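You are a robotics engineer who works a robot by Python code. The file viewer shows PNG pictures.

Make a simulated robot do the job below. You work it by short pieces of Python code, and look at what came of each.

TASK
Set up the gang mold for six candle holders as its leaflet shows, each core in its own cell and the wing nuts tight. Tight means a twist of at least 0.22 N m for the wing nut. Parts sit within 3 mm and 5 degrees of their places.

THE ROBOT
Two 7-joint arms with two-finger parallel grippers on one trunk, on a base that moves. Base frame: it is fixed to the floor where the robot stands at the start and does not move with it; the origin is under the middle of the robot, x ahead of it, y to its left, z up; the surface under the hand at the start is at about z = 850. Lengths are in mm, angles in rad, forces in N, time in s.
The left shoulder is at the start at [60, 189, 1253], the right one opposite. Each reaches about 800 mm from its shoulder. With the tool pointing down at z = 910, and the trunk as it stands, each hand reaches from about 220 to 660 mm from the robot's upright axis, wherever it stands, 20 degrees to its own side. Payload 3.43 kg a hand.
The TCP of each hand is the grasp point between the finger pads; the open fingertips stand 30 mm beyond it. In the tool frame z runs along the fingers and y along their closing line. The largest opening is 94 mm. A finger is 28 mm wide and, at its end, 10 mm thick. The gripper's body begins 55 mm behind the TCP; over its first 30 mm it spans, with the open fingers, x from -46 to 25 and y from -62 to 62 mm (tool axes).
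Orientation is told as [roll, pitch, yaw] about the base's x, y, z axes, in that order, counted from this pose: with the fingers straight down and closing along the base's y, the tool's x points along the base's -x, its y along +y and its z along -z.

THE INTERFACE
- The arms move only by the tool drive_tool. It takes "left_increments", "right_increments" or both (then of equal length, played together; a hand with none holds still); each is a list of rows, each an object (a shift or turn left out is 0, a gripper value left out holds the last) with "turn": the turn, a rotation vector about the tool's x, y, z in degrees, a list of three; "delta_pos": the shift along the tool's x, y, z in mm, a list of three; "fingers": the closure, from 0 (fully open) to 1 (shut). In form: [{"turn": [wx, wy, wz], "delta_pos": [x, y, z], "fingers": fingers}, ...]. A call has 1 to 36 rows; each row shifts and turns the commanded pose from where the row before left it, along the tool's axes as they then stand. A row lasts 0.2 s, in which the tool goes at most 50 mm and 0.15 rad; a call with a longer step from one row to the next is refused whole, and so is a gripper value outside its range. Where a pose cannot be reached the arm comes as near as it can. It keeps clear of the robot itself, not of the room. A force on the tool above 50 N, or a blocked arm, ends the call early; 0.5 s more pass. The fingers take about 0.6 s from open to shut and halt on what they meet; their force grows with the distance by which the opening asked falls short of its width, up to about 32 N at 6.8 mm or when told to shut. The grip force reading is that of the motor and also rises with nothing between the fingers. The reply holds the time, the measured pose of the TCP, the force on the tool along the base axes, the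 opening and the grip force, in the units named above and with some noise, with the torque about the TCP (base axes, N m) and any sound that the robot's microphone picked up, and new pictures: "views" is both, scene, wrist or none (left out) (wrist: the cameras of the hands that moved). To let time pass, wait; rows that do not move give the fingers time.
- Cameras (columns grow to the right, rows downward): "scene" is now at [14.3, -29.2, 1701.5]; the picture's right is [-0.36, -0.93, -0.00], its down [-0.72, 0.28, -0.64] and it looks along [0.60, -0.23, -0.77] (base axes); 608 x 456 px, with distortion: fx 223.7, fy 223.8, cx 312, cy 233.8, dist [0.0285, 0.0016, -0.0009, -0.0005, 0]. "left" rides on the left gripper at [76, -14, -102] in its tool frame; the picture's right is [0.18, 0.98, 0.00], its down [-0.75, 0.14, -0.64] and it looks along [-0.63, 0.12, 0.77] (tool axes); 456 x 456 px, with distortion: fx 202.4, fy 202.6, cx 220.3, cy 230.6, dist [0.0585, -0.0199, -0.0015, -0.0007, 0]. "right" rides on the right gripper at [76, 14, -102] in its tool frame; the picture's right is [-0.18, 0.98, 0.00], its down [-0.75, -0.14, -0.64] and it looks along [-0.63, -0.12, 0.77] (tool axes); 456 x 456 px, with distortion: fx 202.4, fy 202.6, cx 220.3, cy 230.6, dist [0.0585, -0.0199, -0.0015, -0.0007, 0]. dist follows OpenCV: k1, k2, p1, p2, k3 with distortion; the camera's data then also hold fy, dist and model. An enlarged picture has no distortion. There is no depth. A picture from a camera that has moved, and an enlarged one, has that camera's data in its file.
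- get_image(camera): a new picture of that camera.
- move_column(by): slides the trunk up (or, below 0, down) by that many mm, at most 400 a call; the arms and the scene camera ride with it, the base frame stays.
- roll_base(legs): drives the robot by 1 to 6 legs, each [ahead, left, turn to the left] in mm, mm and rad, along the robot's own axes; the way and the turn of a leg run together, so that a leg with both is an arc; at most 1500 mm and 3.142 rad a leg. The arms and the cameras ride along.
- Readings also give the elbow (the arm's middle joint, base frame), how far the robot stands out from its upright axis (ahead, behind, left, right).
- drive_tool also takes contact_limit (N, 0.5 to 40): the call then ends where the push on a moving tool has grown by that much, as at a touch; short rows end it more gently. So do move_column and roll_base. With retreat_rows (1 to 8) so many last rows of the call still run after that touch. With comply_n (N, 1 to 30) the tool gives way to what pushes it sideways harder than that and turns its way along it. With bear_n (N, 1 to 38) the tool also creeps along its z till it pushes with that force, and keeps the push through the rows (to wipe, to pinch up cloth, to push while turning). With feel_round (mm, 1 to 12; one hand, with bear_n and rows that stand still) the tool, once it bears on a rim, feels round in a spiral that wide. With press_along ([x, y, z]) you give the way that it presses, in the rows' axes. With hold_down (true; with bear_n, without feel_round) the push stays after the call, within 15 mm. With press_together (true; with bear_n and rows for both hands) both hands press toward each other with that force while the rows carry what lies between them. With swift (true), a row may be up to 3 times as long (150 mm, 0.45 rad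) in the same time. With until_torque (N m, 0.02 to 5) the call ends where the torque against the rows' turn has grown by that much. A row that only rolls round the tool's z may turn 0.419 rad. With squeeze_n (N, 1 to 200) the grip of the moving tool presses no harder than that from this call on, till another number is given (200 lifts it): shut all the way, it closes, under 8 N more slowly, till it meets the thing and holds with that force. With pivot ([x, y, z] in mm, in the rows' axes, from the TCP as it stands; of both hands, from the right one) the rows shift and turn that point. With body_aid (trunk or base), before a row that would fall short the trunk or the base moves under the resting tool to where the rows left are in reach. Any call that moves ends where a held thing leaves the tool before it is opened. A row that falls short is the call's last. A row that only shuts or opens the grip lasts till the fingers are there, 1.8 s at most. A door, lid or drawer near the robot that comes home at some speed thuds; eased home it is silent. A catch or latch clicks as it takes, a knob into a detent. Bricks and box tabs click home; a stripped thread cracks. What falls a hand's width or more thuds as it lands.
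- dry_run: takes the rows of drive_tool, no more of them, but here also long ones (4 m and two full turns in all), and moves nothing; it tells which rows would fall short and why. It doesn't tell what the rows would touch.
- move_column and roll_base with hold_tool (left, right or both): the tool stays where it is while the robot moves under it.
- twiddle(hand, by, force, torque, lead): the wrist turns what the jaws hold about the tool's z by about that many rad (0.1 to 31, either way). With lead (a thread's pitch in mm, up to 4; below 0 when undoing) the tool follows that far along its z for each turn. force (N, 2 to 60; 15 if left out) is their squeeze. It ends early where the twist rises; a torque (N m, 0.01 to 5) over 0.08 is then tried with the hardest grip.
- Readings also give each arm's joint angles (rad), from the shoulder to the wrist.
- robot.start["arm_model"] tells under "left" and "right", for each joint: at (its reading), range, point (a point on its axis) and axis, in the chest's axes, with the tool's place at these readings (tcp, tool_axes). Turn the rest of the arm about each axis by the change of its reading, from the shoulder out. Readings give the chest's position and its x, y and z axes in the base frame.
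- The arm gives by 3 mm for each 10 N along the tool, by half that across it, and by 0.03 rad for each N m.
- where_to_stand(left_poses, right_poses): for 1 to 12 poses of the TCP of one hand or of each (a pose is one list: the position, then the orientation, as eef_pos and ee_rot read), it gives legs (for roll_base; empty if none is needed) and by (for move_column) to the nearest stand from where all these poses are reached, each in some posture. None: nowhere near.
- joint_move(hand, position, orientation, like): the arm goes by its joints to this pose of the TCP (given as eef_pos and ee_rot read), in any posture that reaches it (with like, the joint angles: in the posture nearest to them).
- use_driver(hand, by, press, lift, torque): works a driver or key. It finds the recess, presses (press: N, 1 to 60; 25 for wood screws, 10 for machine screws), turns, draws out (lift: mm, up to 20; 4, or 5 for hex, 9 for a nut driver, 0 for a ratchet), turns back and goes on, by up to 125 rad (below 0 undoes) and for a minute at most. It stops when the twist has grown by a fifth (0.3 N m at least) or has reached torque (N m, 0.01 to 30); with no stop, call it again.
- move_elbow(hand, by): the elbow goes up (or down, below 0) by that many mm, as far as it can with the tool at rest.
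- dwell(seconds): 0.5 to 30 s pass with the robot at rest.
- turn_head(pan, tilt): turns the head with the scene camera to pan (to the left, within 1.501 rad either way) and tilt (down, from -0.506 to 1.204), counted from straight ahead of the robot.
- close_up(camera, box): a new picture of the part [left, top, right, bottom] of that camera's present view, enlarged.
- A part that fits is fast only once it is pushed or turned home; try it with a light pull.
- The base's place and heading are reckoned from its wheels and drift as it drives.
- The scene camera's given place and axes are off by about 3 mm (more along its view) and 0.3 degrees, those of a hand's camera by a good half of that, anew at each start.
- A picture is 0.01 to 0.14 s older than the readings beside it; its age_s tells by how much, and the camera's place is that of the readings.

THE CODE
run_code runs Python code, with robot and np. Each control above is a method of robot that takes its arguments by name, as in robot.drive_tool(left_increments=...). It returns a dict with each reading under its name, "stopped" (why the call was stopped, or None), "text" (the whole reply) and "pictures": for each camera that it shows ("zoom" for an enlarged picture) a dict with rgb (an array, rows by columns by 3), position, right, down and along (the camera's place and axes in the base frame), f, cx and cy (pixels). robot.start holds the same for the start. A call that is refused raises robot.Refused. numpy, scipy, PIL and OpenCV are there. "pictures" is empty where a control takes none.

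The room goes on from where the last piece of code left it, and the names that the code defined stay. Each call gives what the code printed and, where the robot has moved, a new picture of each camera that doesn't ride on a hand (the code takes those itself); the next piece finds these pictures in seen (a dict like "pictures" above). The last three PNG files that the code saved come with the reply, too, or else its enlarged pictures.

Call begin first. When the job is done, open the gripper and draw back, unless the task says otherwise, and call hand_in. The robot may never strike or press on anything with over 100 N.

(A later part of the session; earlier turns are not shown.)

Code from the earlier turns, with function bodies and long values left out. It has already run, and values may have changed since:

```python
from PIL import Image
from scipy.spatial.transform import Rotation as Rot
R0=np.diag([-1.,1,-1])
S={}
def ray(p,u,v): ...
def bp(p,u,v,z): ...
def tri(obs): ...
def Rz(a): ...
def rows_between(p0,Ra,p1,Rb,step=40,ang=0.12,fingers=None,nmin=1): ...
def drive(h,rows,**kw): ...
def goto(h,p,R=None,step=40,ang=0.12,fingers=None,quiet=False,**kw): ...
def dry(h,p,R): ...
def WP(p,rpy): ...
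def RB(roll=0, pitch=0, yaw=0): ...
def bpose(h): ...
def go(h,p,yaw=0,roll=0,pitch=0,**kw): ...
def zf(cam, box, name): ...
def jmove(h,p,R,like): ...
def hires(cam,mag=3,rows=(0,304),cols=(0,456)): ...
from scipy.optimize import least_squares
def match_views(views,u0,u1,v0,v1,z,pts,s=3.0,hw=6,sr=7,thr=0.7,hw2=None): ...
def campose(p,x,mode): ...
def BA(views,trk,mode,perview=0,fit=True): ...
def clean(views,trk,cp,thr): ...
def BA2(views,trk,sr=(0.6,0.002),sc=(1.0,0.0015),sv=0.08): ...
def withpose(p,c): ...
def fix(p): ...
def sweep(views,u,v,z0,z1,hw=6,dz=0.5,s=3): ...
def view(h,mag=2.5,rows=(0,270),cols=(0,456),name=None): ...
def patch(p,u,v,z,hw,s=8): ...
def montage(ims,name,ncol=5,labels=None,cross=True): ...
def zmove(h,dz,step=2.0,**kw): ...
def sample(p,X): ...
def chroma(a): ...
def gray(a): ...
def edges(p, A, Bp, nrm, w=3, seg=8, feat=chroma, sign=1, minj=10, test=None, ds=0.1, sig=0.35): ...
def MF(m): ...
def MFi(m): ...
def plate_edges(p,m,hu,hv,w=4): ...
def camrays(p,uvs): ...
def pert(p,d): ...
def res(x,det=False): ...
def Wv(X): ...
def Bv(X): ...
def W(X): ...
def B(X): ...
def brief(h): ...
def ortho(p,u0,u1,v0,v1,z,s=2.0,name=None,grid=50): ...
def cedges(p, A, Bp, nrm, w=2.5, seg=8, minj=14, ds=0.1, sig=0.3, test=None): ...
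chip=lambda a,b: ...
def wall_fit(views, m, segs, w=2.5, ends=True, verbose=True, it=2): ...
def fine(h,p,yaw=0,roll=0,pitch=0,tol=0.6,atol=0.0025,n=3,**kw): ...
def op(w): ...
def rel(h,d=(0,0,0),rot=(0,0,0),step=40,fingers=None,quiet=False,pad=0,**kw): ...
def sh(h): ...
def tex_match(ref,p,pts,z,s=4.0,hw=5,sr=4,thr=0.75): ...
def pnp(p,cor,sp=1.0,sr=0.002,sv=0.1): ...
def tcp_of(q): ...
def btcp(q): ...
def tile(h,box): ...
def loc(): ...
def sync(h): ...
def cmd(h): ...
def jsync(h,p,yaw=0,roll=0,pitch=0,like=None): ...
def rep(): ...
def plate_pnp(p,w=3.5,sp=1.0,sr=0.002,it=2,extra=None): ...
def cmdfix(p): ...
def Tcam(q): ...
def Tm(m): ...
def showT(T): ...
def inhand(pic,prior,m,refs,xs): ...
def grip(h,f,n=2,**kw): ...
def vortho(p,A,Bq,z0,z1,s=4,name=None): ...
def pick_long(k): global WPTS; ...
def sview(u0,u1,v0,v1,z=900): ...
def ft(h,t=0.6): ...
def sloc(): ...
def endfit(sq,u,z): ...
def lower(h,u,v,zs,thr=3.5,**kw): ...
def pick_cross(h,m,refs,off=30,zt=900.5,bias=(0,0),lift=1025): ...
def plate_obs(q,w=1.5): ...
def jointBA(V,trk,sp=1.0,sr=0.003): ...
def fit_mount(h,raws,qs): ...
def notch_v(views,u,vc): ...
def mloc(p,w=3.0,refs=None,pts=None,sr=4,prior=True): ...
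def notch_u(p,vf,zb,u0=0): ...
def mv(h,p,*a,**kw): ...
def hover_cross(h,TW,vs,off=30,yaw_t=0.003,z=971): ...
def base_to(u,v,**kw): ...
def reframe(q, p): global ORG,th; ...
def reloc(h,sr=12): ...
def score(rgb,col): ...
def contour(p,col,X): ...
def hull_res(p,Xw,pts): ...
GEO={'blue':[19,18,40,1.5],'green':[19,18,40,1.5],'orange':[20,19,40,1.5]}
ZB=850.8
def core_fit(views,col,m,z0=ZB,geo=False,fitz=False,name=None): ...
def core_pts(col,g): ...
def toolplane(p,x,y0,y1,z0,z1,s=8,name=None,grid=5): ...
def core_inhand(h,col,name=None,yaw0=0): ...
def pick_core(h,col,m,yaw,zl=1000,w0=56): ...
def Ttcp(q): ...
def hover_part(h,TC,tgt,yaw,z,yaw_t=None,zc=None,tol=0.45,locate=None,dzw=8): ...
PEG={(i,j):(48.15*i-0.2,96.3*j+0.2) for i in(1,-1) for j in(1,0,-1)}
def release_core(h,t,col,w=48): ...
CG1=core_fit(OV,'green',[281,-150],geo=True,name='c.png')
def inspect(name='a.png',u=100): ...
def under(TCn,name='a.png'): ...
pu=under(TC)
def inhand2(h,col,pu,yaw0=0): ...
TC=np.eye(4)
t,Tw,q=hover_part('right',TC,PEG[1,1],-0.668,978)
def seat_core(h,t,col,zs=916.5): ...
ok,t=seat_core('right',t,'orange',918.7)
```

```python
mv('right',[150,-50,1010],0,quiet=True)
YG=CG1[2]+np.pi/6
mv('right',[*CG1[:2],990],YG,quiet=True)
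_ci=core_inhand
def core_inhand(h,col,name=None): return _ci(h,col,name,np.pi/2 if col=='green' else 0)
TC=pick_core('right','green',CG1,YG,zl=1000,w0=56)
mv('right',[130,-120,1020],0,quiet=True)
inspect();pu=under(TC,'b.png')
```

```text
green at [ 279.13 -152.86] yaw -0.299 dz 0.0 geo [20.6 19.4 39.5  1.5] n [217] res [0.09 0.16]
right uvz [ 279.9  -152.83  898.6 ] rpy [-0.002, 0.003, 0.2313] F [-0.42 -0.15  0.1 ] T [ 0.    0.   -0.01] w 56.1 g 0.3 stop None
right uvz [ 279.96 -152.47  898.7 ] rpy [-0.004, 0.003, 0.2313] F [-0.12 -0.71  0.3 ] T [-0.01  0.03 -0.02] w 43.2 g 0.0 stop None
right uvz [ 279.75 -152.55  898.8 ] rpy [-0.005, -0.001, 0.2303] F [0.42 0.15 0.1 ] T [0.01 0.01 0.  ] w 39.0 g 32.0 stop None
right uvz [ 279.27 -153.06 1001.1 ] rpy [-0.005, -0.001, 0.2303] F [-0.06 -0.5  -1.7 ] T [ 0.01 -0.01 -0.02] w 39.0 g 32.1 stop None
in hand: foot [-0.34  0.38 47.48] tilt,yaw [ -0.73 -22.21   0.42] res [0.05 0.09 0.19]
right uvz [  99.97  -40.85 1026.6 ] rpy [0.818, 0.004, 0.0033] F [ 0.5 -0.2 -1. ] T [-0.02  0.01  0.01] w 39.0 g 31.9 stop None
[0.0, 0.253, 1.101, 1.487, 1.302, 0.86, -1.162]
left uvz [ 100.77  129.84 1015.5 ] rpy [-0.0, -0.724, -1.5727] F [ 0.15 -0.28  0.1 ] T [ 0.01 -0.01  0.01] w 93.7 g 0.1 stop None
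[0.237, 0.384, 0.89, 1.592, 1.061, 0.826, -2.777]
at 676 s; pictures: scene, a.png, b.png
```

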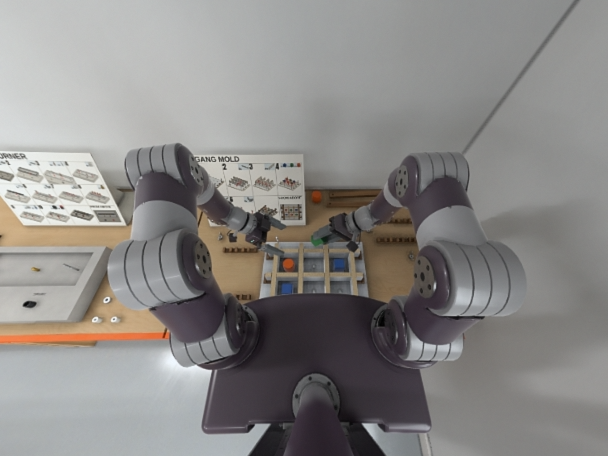

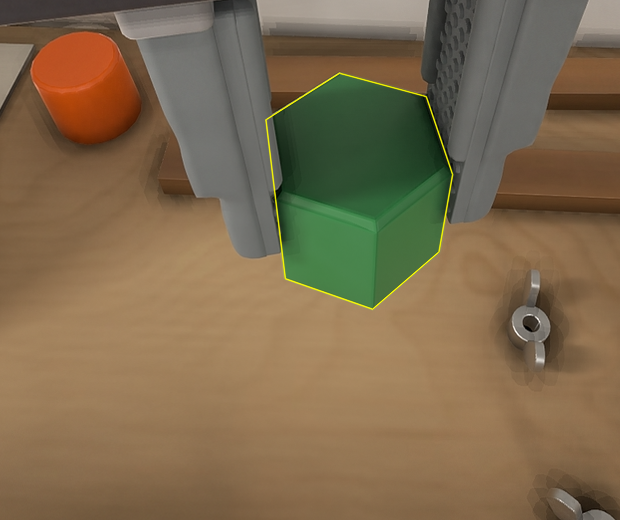

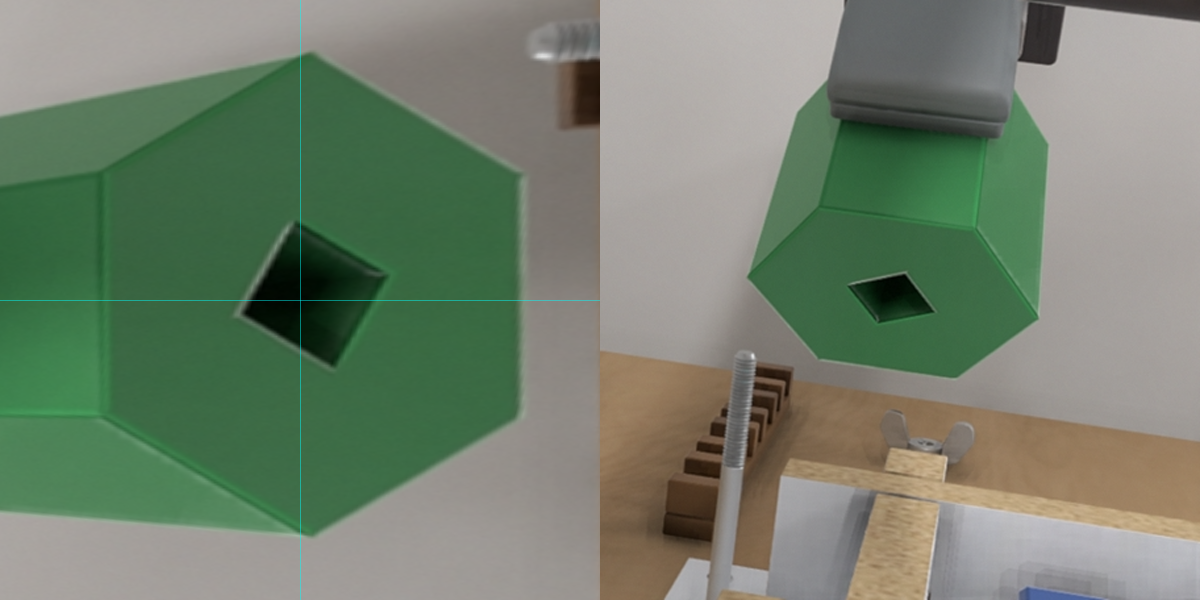

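```python
mv('left',[100,260,1060],-np.pi/2,quiet=True)
mv('right',[100,-60,1030],0,pad=1,quiet=True)
mv('left',[100,330,1070],0,quiet=True)
TC=core_inhand('right','green')
t,Tw,q=hover_part('right',TC,PEG[1,0],np.pi/6-0.004,978);print(S['right_joint angles'])
ok,t=seat_core('right',t,'green',916.7)
if ok: release_core('right',t,'green',46)
```

```text
in hand: foot [ 0.08  0.29 48.16] tilt,yaw [ 1.29 -9.92 -1.41] res [0.05 0.09 0.2 ]
(70, 15, 0.026) [ 47.76   1.57 930.88] [  -9.08    1.96 2092.54]
(74, 16, 0.028) [ 48.15   0.13 931.21] [  -5.28    3.2  2095.42]
[-0.62, 0.529, 0.548, 1.855, -0.005, 0.211, 0.106]
928.2 [ 48.81  -1.62 928.8 ] [ 0.3  -0.56 -1.7 ] [ 0.04 -0.03 -0.01]
925.2 [ 46.82  -0.96 927.3 ] [-0.21 -0.08  0.1 ] [ 0.03 -0.03 -0.01]
922.7 [ 47.66  -0.65 924.8 ] [-0.29  0.42  0.  ] [ 0.03 -0.01 -0.03]
920.2 [ 48.7    0.15 922.1 ] [-1.22  0.75 -0.5 ] [0.03 0.   0.02]
917.7 [ 47.24  -0.95 919.7 ] [-1.41 -0.03 -1.  ] [0.04 0.02 0.01]
!! deviation [-0.21  1.04  4.3 ] [-3.73  2.47  6.72]
right uvz [ 48.    -0.29 919.  ] rpy [-0.002, 0.004, 0.5263] F [-0.22  0.49  2.8 ] T [ 0.02 -0.02 -0.03] w 39.0 g 31.8 stop None
right uvz [ 47.59  -1.01 917.3 ] rpy [-0.002, 0.004, 0.5183] F [-0.4  -0.86  0.7 ] T [-0.01  0.04 -0.01] w 46.2 g 0.0 stop None
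right uvz [ 46.72   0.1  987.1 ] rpy [-0.003, 0.003, 0.5183] F [0.56 0.44 0.4 ] T [-0.01 -0.    0.02] w 45.8 g 0.1 stop None
green at [48.13  0.51] yaw -0.001 dz 0.9 geo [20.6 19.4 39.5  1.5] n [192] res [0.16 0.57]
at 703 s; pictures: scene, a.png, b.png
```

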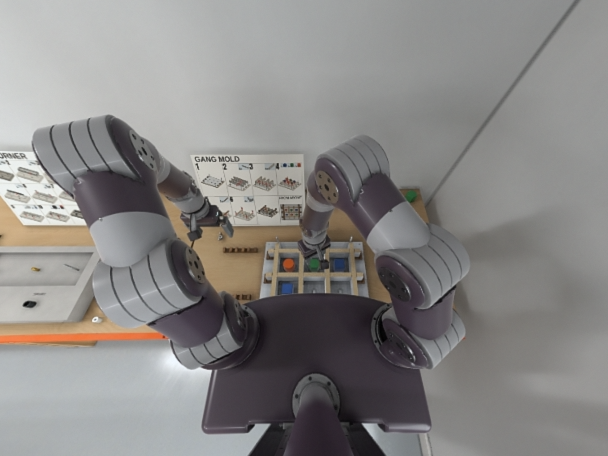

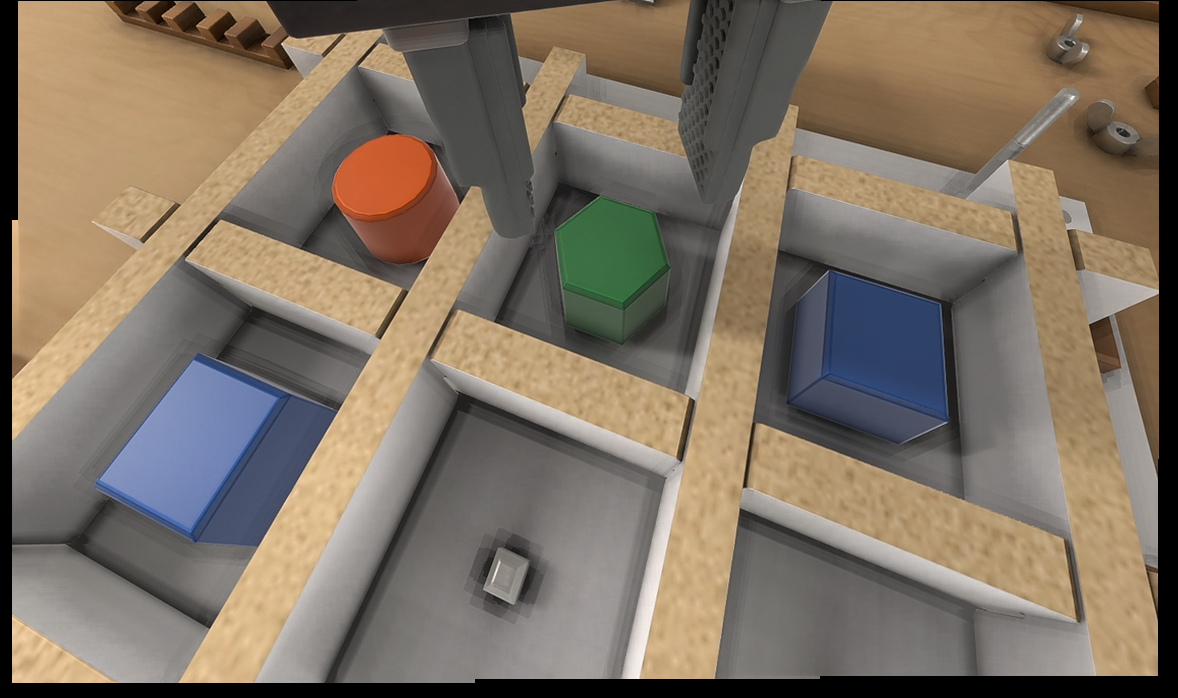

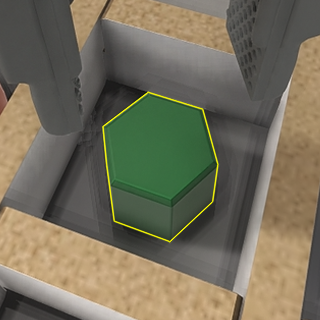

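```python
mv('right',[150,-100,1040],0.3,quiet=True,fingers=0)
mv('right',[240,-110,1050],0.3,pitch=-0.25,pad=1);print(S['right_joint angles']);FV=[cmdfix(view('right',name='a.png'))]
mv('right',[240,-330,1050],-0.1,pitch=-0.25,pad=1);FV.append(cmdfix(view('right',name='b.png')))
sz=sview(200,480,-520,420,950);Image.fromarray(sz['rgb']).save('c.png')
```

```text
right uvz [ 238.55 -109.82 1053.  ] rpy [-0.078, -0.238, 0.3053] F [ 0.36 -0.2   0.9 ] T [-0.01  0.01 -0.01] w 93.6 g 0.1 stop None
[-0.192, 0.559, 0.398, 1.6, -0.152, 0.34, 0.04]
right uvz [ 240.07 -329.97 1051.  ] rpy [0.027, -0.248, -0.1027] F [-1.06 -0.24 -1.3 ] T [ 0.03 -0.01 -0.01] w 93.6 g 0.1 stop None
at 709 s; pictures: scene, a.png, b.png, c.png
```

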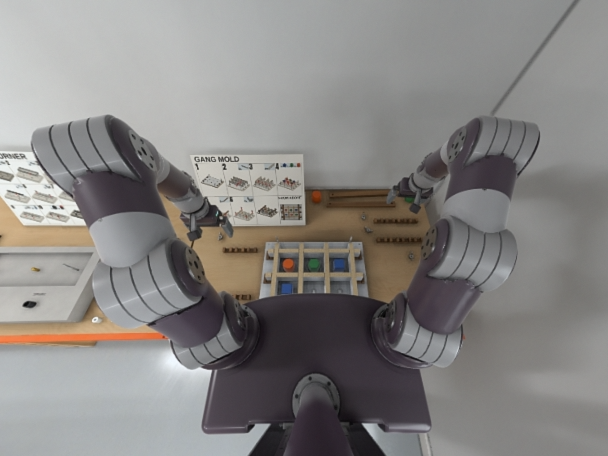

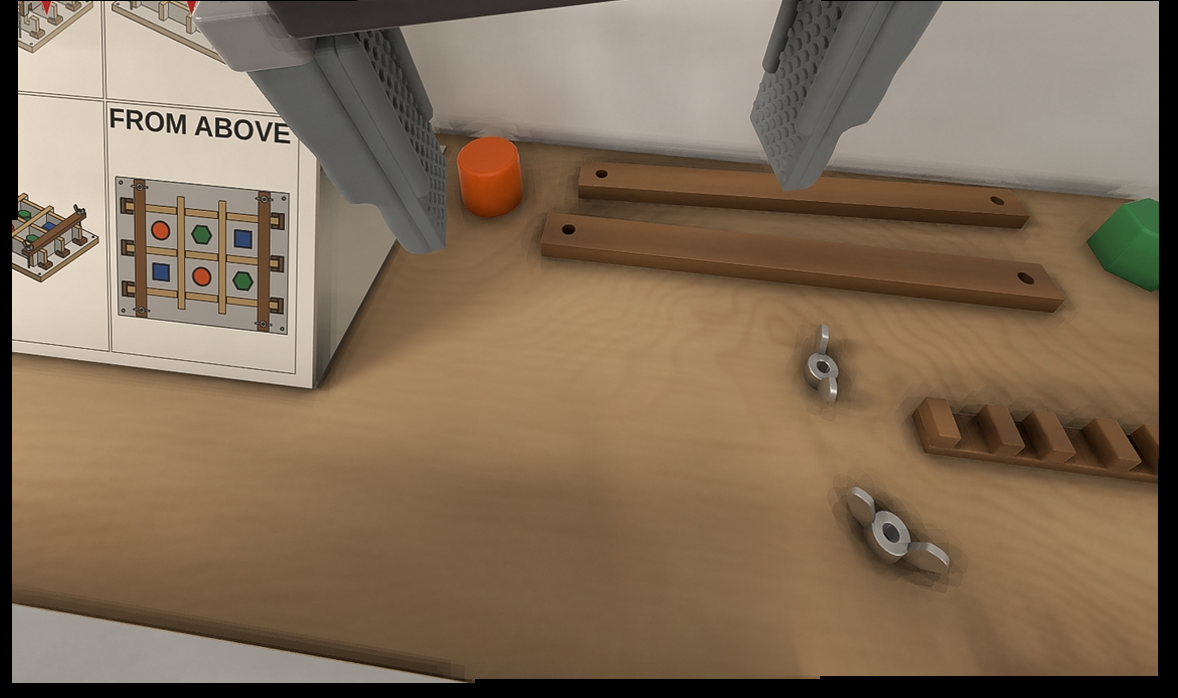

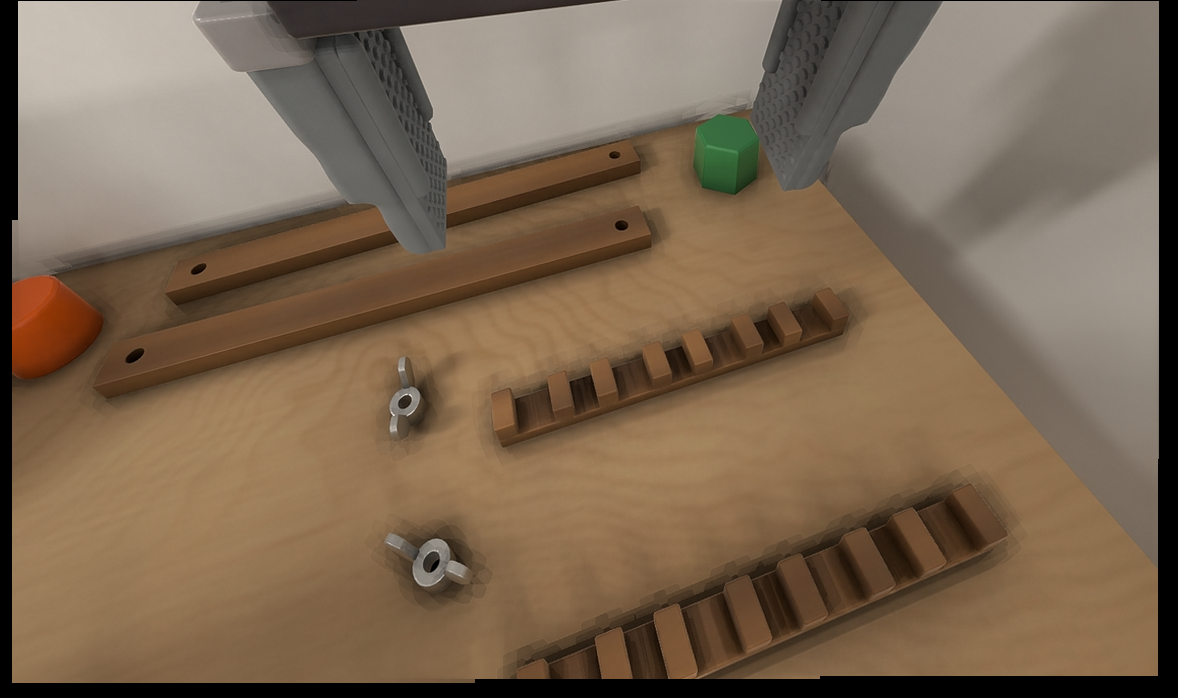

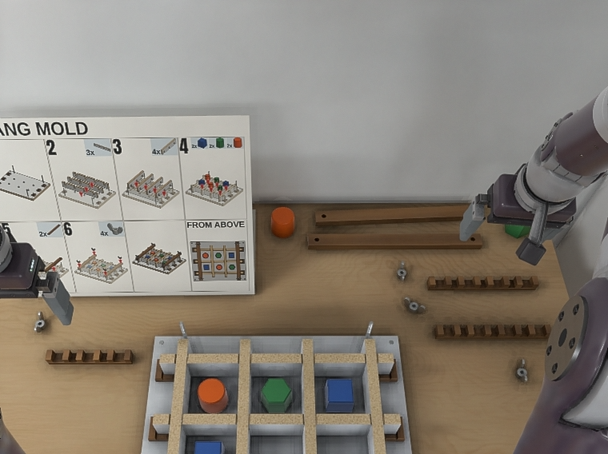

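```python
def fl(p,x,y): H,Wd=p['rgb'].shape[:2];return (p,Wd-1-x,H-1-y)
def T3(*o): X,e=tri(o);return B(X),e
a,b=FV
print('near bar holes',T3(fl(a,568,230),fl(b,134,356)),T3(fl(a,1025,278),fl(b,621,225)))
print('far bar holes',T3(fl(a,601,174),fl(b,198,269)),T3(fl(a,997,201),fl(b,614,155)))
print('nuts',T3(fl(a,823,367),fl(b,404,402)),T3(fl(a,890,533),fl(b,431,562)))
for p_,x,y in [(a,600,148),(a,1000,188),(b,200,244),(b,650,126),(a,314,387)]: print(B(bp(*fl(p_,x,y),ZB)))
o,w=ray(sz,249,116);o=B(o);w=Bv(w);print('leaflet top corner',[o+w*(vv-o[1])/w[1] for vv in(42,)],[o+w*(zz-o[2])/w[2] for zz in(1050,1080,1110)])
print(B(bp(sz,255,294,ZB)))
CO2=core_fit(FV,'orange',[388,-12,0]);CG2=core_fit(FV,'green',[390,-450])
ortho(a,180,500,-480,100,866,2,'a.png',grid=20);
ps0=robot.start['pictures']['scene']
print('leaflet corner from two scene views',T3((ps0,353,173.5),(sz,249,116)))
```

```text
near bar holes (array([359.19, -75.41, 863.95]), [0.47, 0.47]) (array([ 359.45, -358.27,  864.34]), [0.34, 0.34])
far bar holes (array([414.1 , -90.39, 863.88]), [0.42, 0.42]) (array([ 425.48, -372.81,  864.67]), [0.36, 0.36])
nuts (array([ 288.63, -222.74,  861.85]), [0.36, 0.36]) (array([ 220.67, -235.48,  860.96]), [0.42, 0.42])
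[457.2 -84.6 850.8]
[ 454.98 -395.01  850.8 ]
[452.29 -73.3  850.8 ]
[ 465.36 -415.24  850.8 ]
[250.64  38.11 850.8 ]
leaflet top corner [array([ 535.43,   42.  , 1001.01])] [array([ 478.78,   38.73, 1050.  ]), array([ 444.09,   36.72, 1080.  ]), array([ 409.41,   34.72, 1110.  ])]
[258.15  28.92 850.8 ]
orange at [395.01 -13.6 ] yaw -0.054 dz 0.0 geo [21.9 20.6 39.5  1.5] n [223, 285] res [0.29 0.69]
green at [ 394.29 -448.87] yaw 0.397 dz 0.0 geo [20.6 19.4 39.5  1.5] n [241, 220] res [0.37 0.7 ]
leaflet corner from two scene views (array([ 422.3 ,   33.41, 1102.73]), [3.52, 3.52])
at 709 s; pictures: a.png
```

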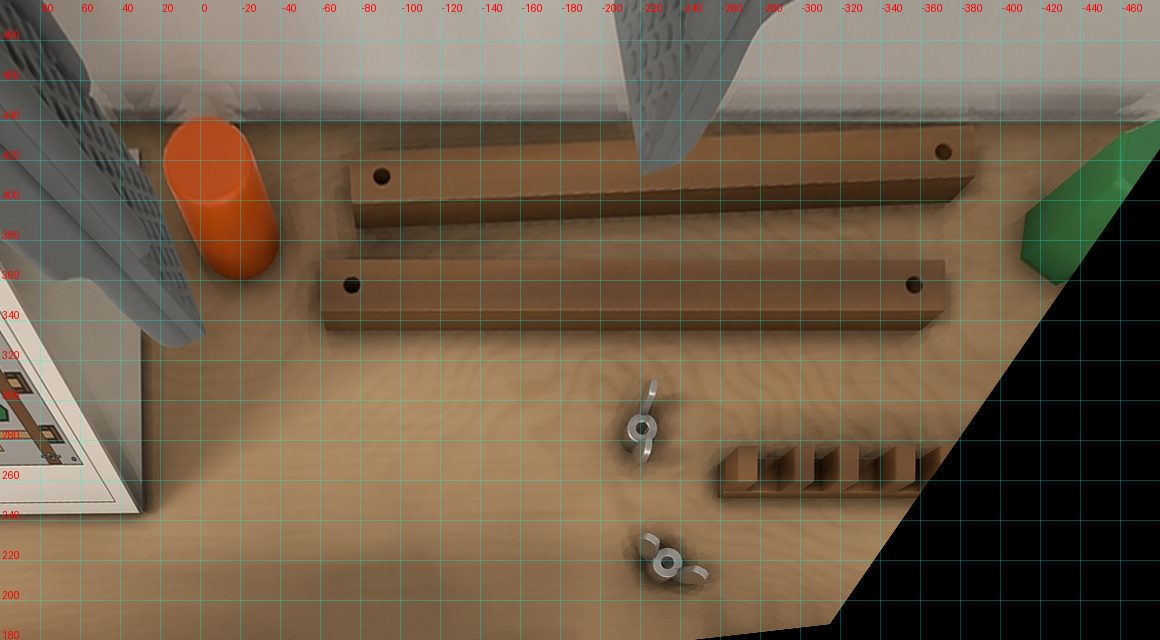

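```python
mv('right',[130,-170,1040],0,quiet=True)
mv('left',[60,300,1080],0,quiet=True)
print(S['chest position'])
base_to(-172,20)
jsync('right',[170,-110,1060]);p=reloc('right')
jsync('left',[170,320,1080])
print(dry('right',W([395,-30,945]),RB()),S['chest position'])
mv('right',[330,-60,1000],0,fingers=op(80),quiet=True)
mv('right',[370,-45,960],0,pad=1);print(S['right_joint angles'],B(S['right_elbow']))
p=cmdfix(view('right',name='a.png'));CO2=core_fit([p],'orange',CO2[:3],name='b.png')
sz=sview(200,480,-220,220,1000);Image.fromarray(sz['rgb']).save('c.png')
```

```text
[232.0, -21.6, 1259.6]
base [-174.6    20.84    0.  ] 0.0063 None
right uvz [ 170.48 -111.52 1061.  ] rpy [-0.003, 0.0, 0.0003] F [-0.02  0.85  0.3 ] T [-0.01 -0.01  0.  ] w 93.6 g 0.1 stop None
[-0.197, 0.202, 0.529, 2.079, -0.007, 0.33, 0.211]
(46, 47, 0.024)
reframed by [ 0.66 -0.29  0.  ] 0.3 dz -0.42
left uvz [ 169.65  319.6  1080.2 ] rpy [-0.001, 0.0, 0.0] F [ 0.06  0.64 -0.1 ] T [0.   0.   0.01] w 93.7 g 0.2 stop None
[0.361, 0.115, 0.62, 1.941, 0.003, 0.466, -0.372]
every row is in reach [322.3, -79.1, 1260.0]
right uvz [369.83 -43.26 961.1 ] rpy [-0.003, 0.003, 0.001] F [-0.84 -0.44 -1.2 ] T [ 0.02 -0.01  0.04] w 79.9 g 0.1 stop None
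[-0.243, 1.012, 0.281, 1.162, -0.003, 0.686, 0.253] [ 174.38  -96.32 1354.8 ]
orange at [396.99 -12.08] yaw 0.016 dz 0.0 geo [21.9 20.6 39.5  1.5] n [183] res [0.16 0.33]
at 718 s; pictures: scene, a.png, b.png, c.png
```

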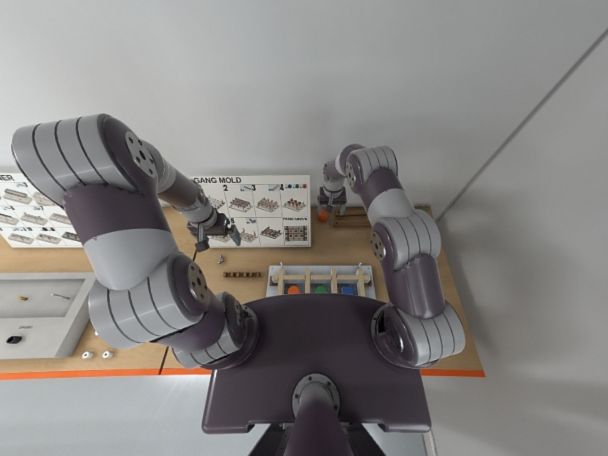

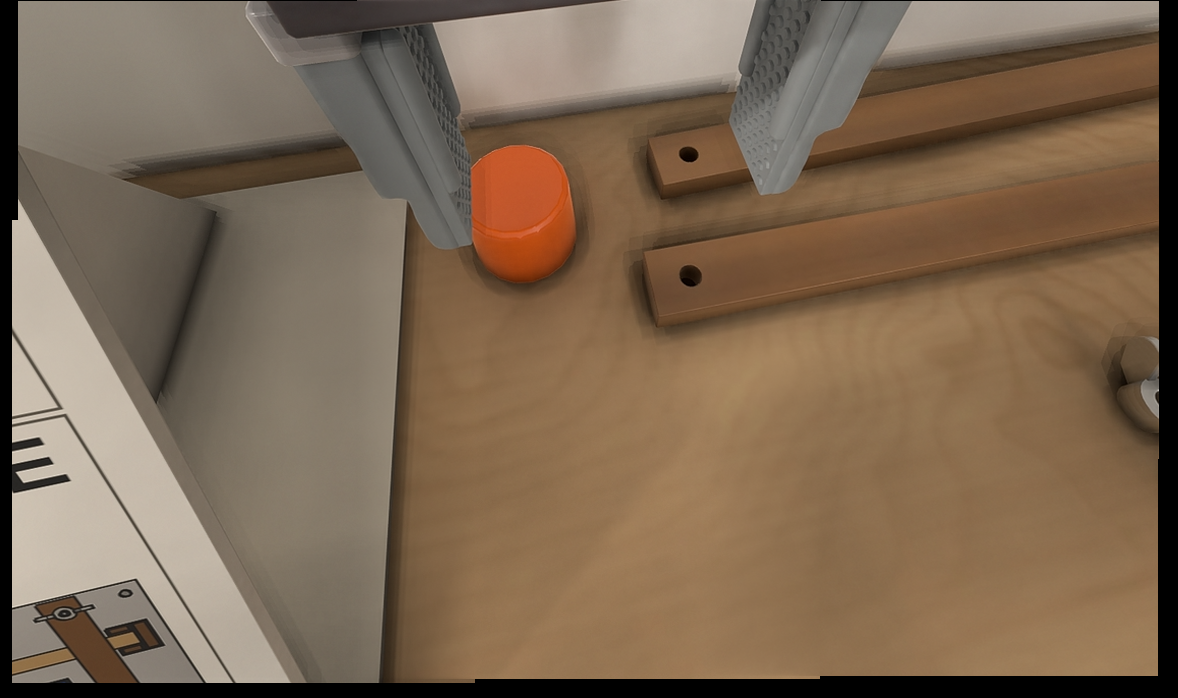

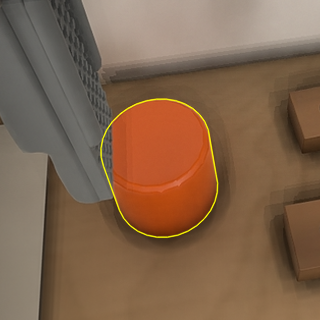

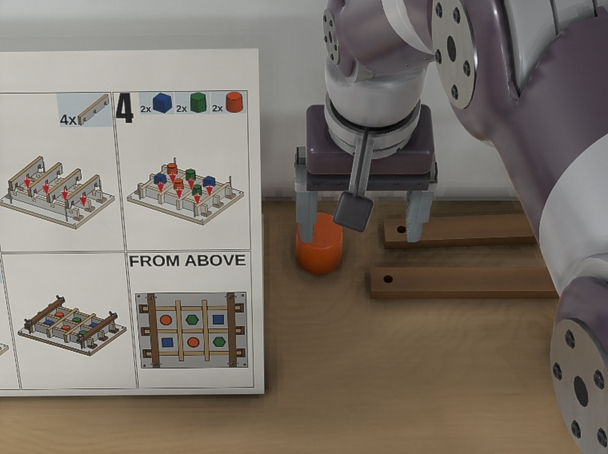

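```python
mv('right',[396,-40,945],0,quiet=True,fingers=op(60),contact_limit=5)
mv('right',[396,-15,935],0,pad=1,contact_limit=5)
p=cmdfix(view('right',mag=2.5,rows=(30,230),cols=(110,330)));x=core_fit([p],'orange',CO2[:3])
if np.linalg.norm(x[:2]-[396.5,-12.5])<4:
    r=mv('right',[x[0],x[1]-1.5,898.5],0,step=8,contact_limit=5)
    if not r['stopped']:
        grip('right',op(47));grip('right',1.0,3)
        mv('right',[x[0]-3,-25,935],0,step=15,quiet=True)
        mv('right',[380,-90,970],0,step=25,quiet=True)
        mv('right',[200,-130,1030],0,pad=2)
        TC=core_inhand('right','orange','a.png')
```

```text
right uvz [397.21 -13.68 933.9 ] rpy [-0.003, 0.005, 0.001] F [-1.14  0.26 -0.3 ] T [ 0.01  0.   -0.05] w 59.9 g 0.2 stop None
orange at [396.94 -12.4 ] yaw 0.018 dz 0.0 geo [21.9 20.6 39.5  1.5] n [211] res [0.11 0.2 ]
right uvz [396.32 -14.76 898.2 ] rpy [-0.003, 0.005, 0.001] F [-0.37  0.49 -0.2 ] T [0.01 0.03 0.  ] w 59.9 g 0.1 stop None
right uvz [397.09 -14.39 898.3 ] rpy [-0.003, 0.005, 0.001] F [-0.56 -0.44 -0.3 ] T [ 0.01  0.01 -0.01] w 46.5 g 0.0 stop None
right uvz [396.96 -14.96 898.3 ] rpy [-0.001, -0.001, 0.0] F [-1.24 -1.3  -0.5 ] T [0.01 0.06 0.02] w 41.4 g 31.6 stop None
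right uvz [ 199.51 -129.96 1030.  ] rpy [0.001, 0.002, -0.001] F [ 0.61  1.08 -0.5 ] T [0.02 0.01 0.  ] w 41.4 g 32.2 stop None
in hand: foot [-1.3   0.28 50.11] tilt,yaw [-43.66  79.54 -57.74] res [0.08 0.15 0.72]
at 731 s; pictures: scene, a.png
```

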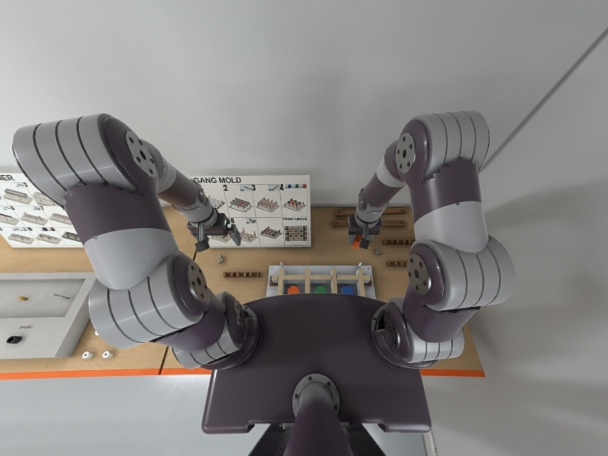

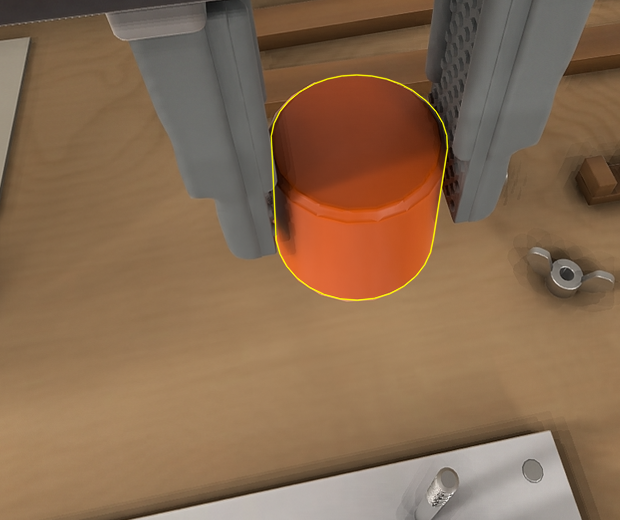

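```python
base_to(-350,0)
jsync('right',[25,-130,1040]);p=reloc('right')
jsync('left',[20,280,1080])
inspect(u=30);pu=under(TC,'b.png')
```

```text
base [-349.33   -5.43    0.  ] 0.007 None
right uvz [  24.87 -129.92 1040.3 ] rpy [0.001, 0.002, -0.001] F [-0.41 -0.43  0.  ] T [-0.01  0.01  0.  ] w 41.4 g 32.0 stop None
[-0.178, 0.309, 0.555, 1.925, 0.002, 0.353, 0.185]
(54, 36, 0.04)
reframed by [-1.89 -1.53  0.  ] -2.2 dz -1.01
left uvz [  20.69  279.86 1080.8 ] rpy [-0.001, 0.0, 0.0022] F [-0.57 -0.01 -0.7 ] T [-0.02 -0.01  0.01] w 93.7 g 0.0 stop None
[0.276, 0.168, 0.599, 1.874, 0.005, 0.501, -0.286]
right uvz [  30.23  -40.61 1024.8 ] rpy [0.819, 0.003, 0.0032] F [ 0.99  0.03 -0.5 ] T [ 0.   -0.01 -0.01] w 41.4 g 31.6 stop None
[0.016, 0.264, 1.079, 1.506, 1.297, 0.86, -1.178]
left uvz [  30.69  130.79 1015.2 ] rpy [0.003, -0.72, -1.5698] F [-0.22  0.35 -0.3 ] T [-0.05 -0.01 -0.03] w 93.7 g 0.0 stop None
[0.227, 0.367, 0.916, 1.578, 1.068, 0.824, -2.768]
at 744 s; pictures: scene, b.png
```

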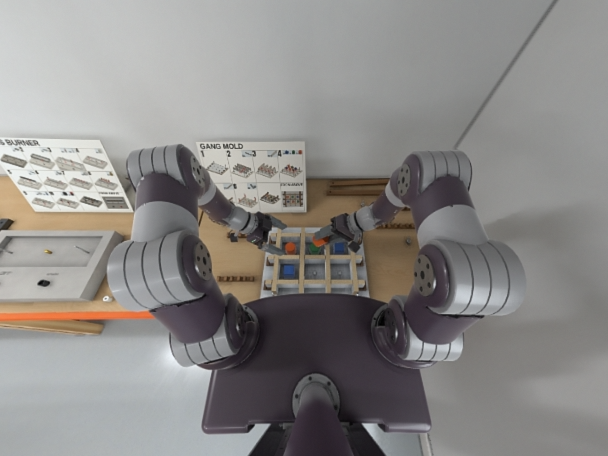

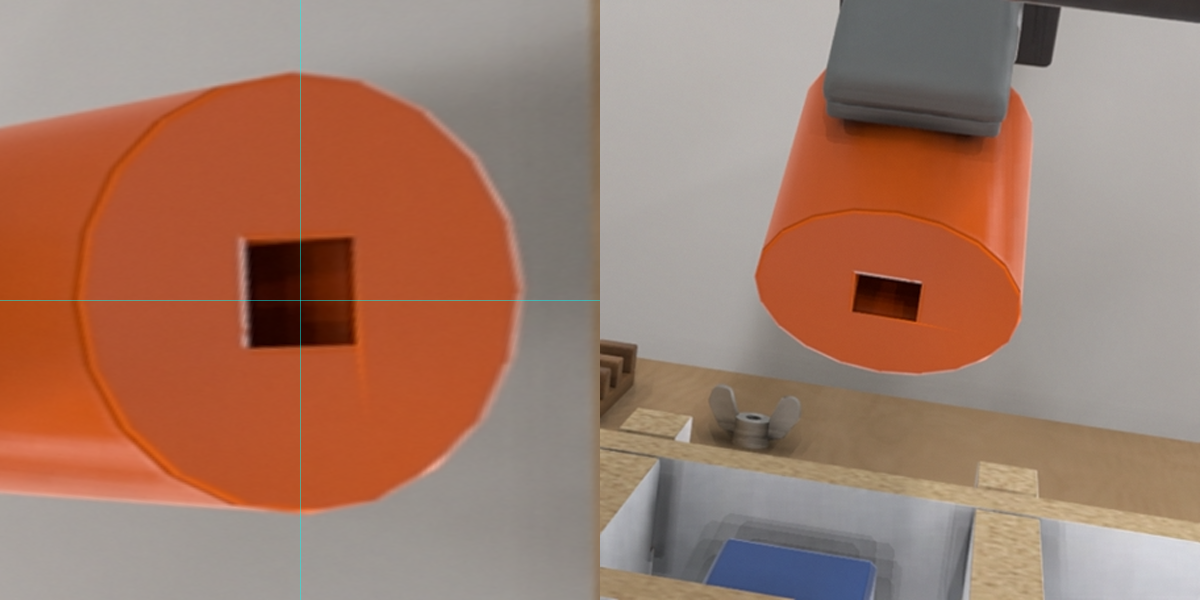

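```python
mv('left',[30,260,1060],-np.pi/2,quiet=True)
mv('right',[30,-60,1030],0,pad=1,quiet=True)
mv('left',[30,300,1070],0,quiet=True)
TC=np.eye(4);TC[:3,:3]=R0;TC[:3,3]=[-0.9,0.3,48.3]
t,Tw,q=hover_part('right',TC,PEG[-1,0],-0.018,978);print(S['right_joint angles'])
ok,t=seat_core('right',t,'orange',916.7)
if ok: release_core('right',t,'orange',48)
```

```text
(80, 26, 0.02) [-48.43   0.05 929.27] [ -2.79   5.71 -15.7 ]
[-0.665, 0.497, 0.562, 1.946, 0.002, 0.14, 0.689]
928.2 [-50.04  -0.09 928.5 ] [ 0.21 -0.07 -1.2 ] [ 0.05 -0.01  0.04]
925.2 [-49.35   0.49 925.8 ] [ 1.64 -0.45  1.3 ] [ 0.05 -0.14  0.  ]
922.7 [-49.45   1.69 923.2 ] [ 1.99 -0.37  0.6 ] [ 0.01 -0.19  0.  ]
920.2 [-48.85   0.29 920.1 ] [ 0.17 -1.13  0.5 ] [ 0.   -0.04  0.03]
917.7 [-49.42   0.42 918.1 ] [0.04 1.06 0.  ] [ 0.01 -0.05  0.  ]
right uvz [-48.79   0.79 916.9 ] rpy [-0.001, 0.001, -0.0148] F [-0.87  0.69  5.5 ] T [ 0.05  0.04 -0.03] w 41.4 g 32.4 stop None
right uvz [-48.85   0.57 917.3 ] rpy [-0.003, 0.003, -0.0148] F [ 0.21  0.22 -0.1 ] T [ 0.01  0.03 -0.01] w 48.2 g 0.0 stop None
right uvz [-48.98   0.   984.7 ] rpy [-0.001, 0.0, -0.0148] F [-0.05 -0.64  0.2 ] T [ 0.02  0.01 -0.02] w 48.2 g 0.0 stop None
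orange at [-29.52  -4.03] yaw 0.001 dz -34.08 geo [21.9 20.6 39.5  1.5] n [162] res [2.1  3.87]
at 769 s; pictures: scene, a.png, b.png
```

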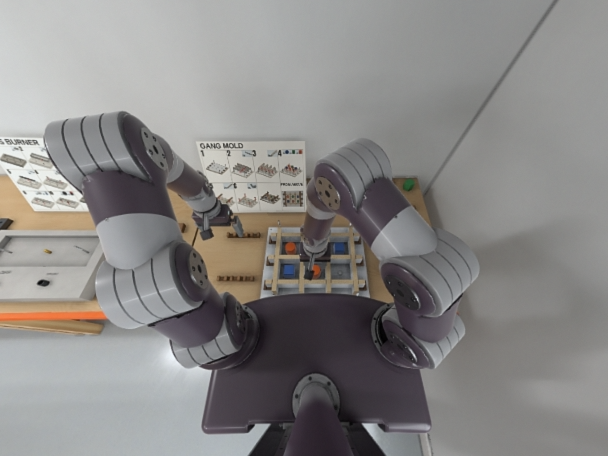

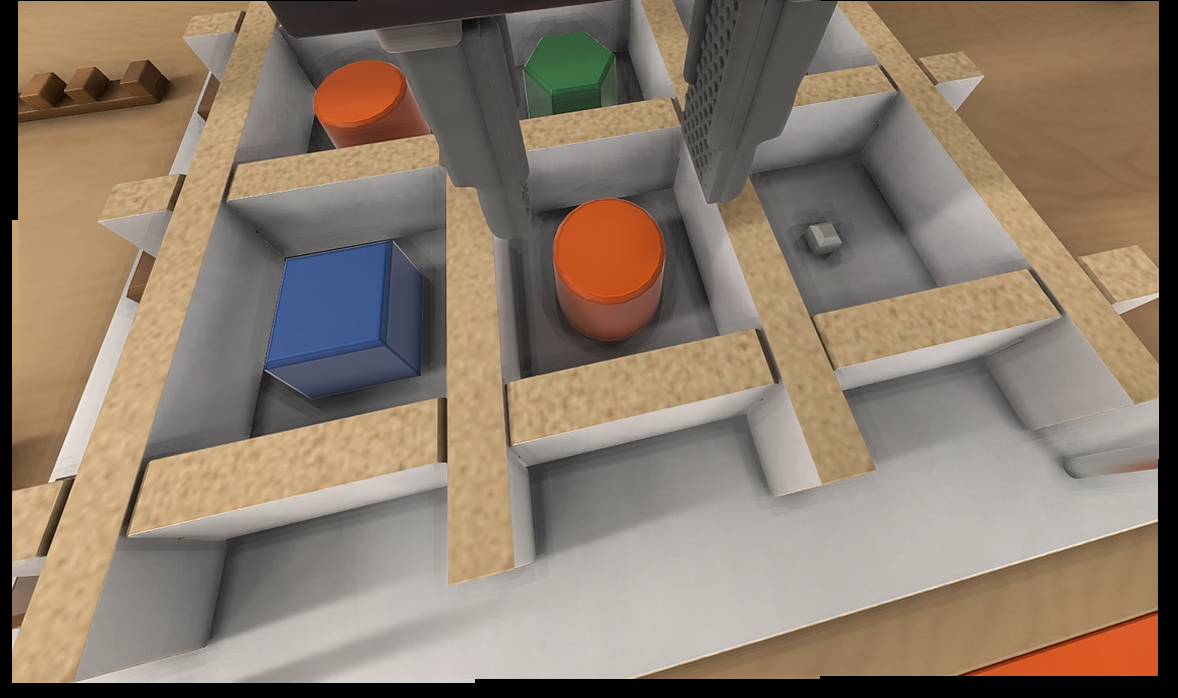

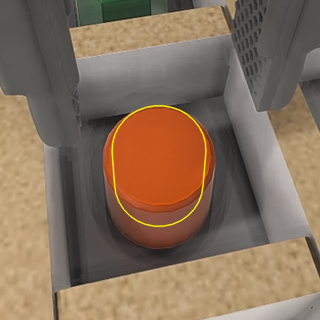

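```python
mv('right',[10,-60,1040],0,quiet=True,fingers=0)
base_to(-172,-105)
jsync('right',[170,-130,1060]);p=reloc('right')
jsync('left',[200,190,1080])
YG=CG2[2]+np.pi/6-np.pi/3
print(dry('right',W([394,-449,940]),RB(0,0,YG)))
mv('right',[350,-430,990],YG,quiet=True)
p=cmdfix(view('right',name='a.png'));CG2=core_fit([p],'green',CG2[:3],name='b.png');print(B(S['right_elbow']),S['stands out'])
```

```text
base [-171.99 -104.25    0.  ] 0.0092 None
right uvz [ 171.15 -129.07 1059.8 ] rpy [-0.001, 0.002, 0.0032] F [0.28 0.29 0.4 ] T [0.01 0.01 0.02] w 93.4 g 0.0 stop None
[-0.515, 0.276, 0.506, 1.944, -0.003, 0.415, 0.525]
(44, 46, 0.02)
reframed by [ 1.26 -3.24  0.  ] 0.9 dz -0.92
left uvz [ 200.11  190.23 1080.1 ] rpy [-0.002, 0.005, -0.0008] F [ 0.3  -0.56  0.2 ] T [0.03 0.01 0.  ] w 93.7 g 0.1 stop None
[0.297, 0.201, 0.559, 1.874, -0.002, 0.511, -0.305]
every row is in reach
green at [ 394.19 -448.2 ] yaw 0.393 dz 0.0 geo [20.6 19.4 39.5  1.5] n [159] res [0.14 0.25]
[ 160.13 -373.3  1385.3 ] [571.0, 262.0, 347.0, 399.0]
at 779 s; pictures: scene, a.png, b.png
```

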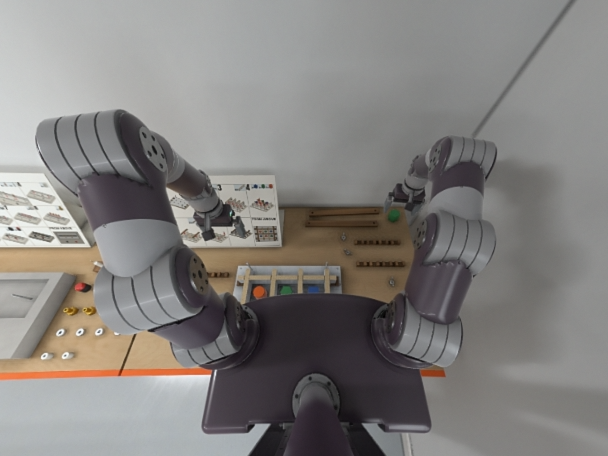

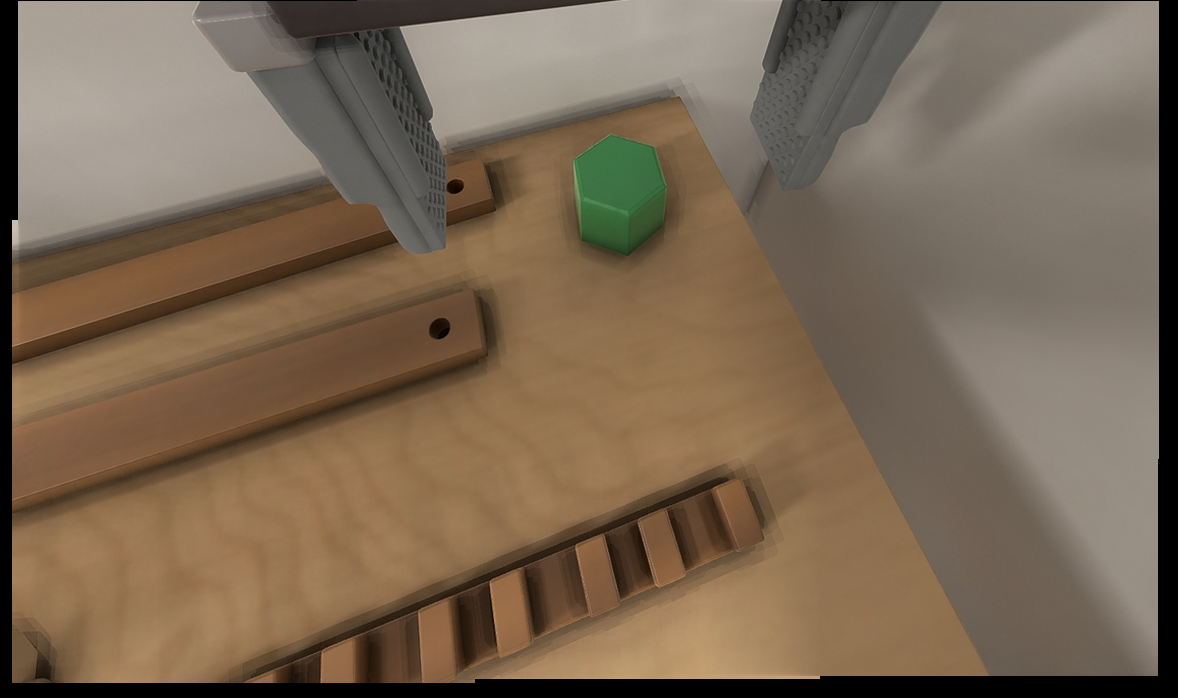

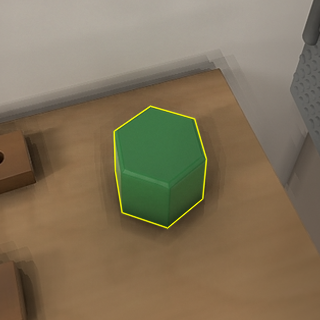

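```python
YG=CG2[2]-np.pi/6
mv('right',[380,-448,950],YG,quiet=True,fingers=op(56))
mv('right',[394,-448,935],YG,quiet=True,contact_limit=5)
TC=pick_core('right','green',CG2,YG,zl=960,w0=56)
if TC is not None:
    mv('right',[330,-400,1010],YG,quiet=True)
    mv('right',[200,-250,1035],0,quiet=True)
    base_to(-360,0)
    jsync('right',[20,-130,1040]);p=reloc('right')
    jsync('left',[15,290,1080])
    inspect(u=20);pu=under(TC,'b.png')
```

```text
green at [ 394.47 -447.66] yaw 0.399 dz 0.0 geo [20.6 19.4 39.5  1.5] n [217] res [0.09 0.13]
right uvz [ 394.93 -448.74  897.8 ] rpy [0.002, 0.002, -0.1298] F [-0.08  0.21  0.1 ] T [-0.01 -0.02  0.02] w 55.9 g 0.0 stop None
right uvz [ 394.64 -448.46  897.6 ] rpy [0.002, 0.004, -0.1298] F [ 0.71 -0.12 -0.4 ] T [0.02 0.01 0.  ] w 42.7 g 0.2 stop None
right uvz [ 394.99 -448.38  897.6 ] rpy [0.002, 0.002, -0.1298] F [-0.3   0.84 -0.2 ] T [-0.01  0.01 -0.02] w 39.2 g 32.1 stop None
right uvz [ 395.26 -447.81  959.4 ] rpy [0.002, 0.002, -0.1298] F [ 0.62  0.51 -0.1 ] T [ 0.01  0.01 -0.01] w 39.2 g 31.6 stop None
in hand: foot [ 0.44  0.33 46.68] tilt,yaw [-1.67 -2.67  4.32] res [0.05 0.09 0.24]
base [-362.56    4.66    0.  ] 0.0082 None
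right uvz [  20.03 -129.29 1040.5 ] rpy [-0.001, 0.003, -0.0058] F [ 0.6  1.5 -0.1] T [-0.01 -0.    0.  ] w 39.2 g 32.2 stop None
[-0.166, 0.305, 0.565, 1.897, 0.002, 0.374, 0.175]
(77, 37, 0.019)
reframed by [-1.46  2.13  0.  ] -2.9 dz 0.03
left uvz [  15.65  288.86 1080.8 ] rpy [0.001, 0.0, -0.0008] F [0.99 0.17 0.1 ] T [0.01 0.   0.01] w 93.7 g 0.1 stop None
[0.298, 0.202, 0.557, 1.871, -0.002, 0.511, -0.305]
right uvz [  19.75  -39.6  1026.4 ] rpy [0.816, -0.003, -0.0018] F [ 0.36 -0.06 -0.7 ] T [-0.01 -0.01  0.04] w 39.2 g 32.3 stop None
[0.012, 0.25, 1.089, 1.503, 1.304, 0.859, -1.176]
left uvz [  21.13  129.78 1016.6 ] rpy [-0.002, -0.717, -1.5658] F [-0.99  0.11  0.1 ] T [0.01 0.01 0.02] w 93.7 g 0.1 stop None
[0.223, 0.372, 0.887, 1.602, 1.068, 0.819, -2.763]
at 803 s; pictures: scene, a.png, b.png
```

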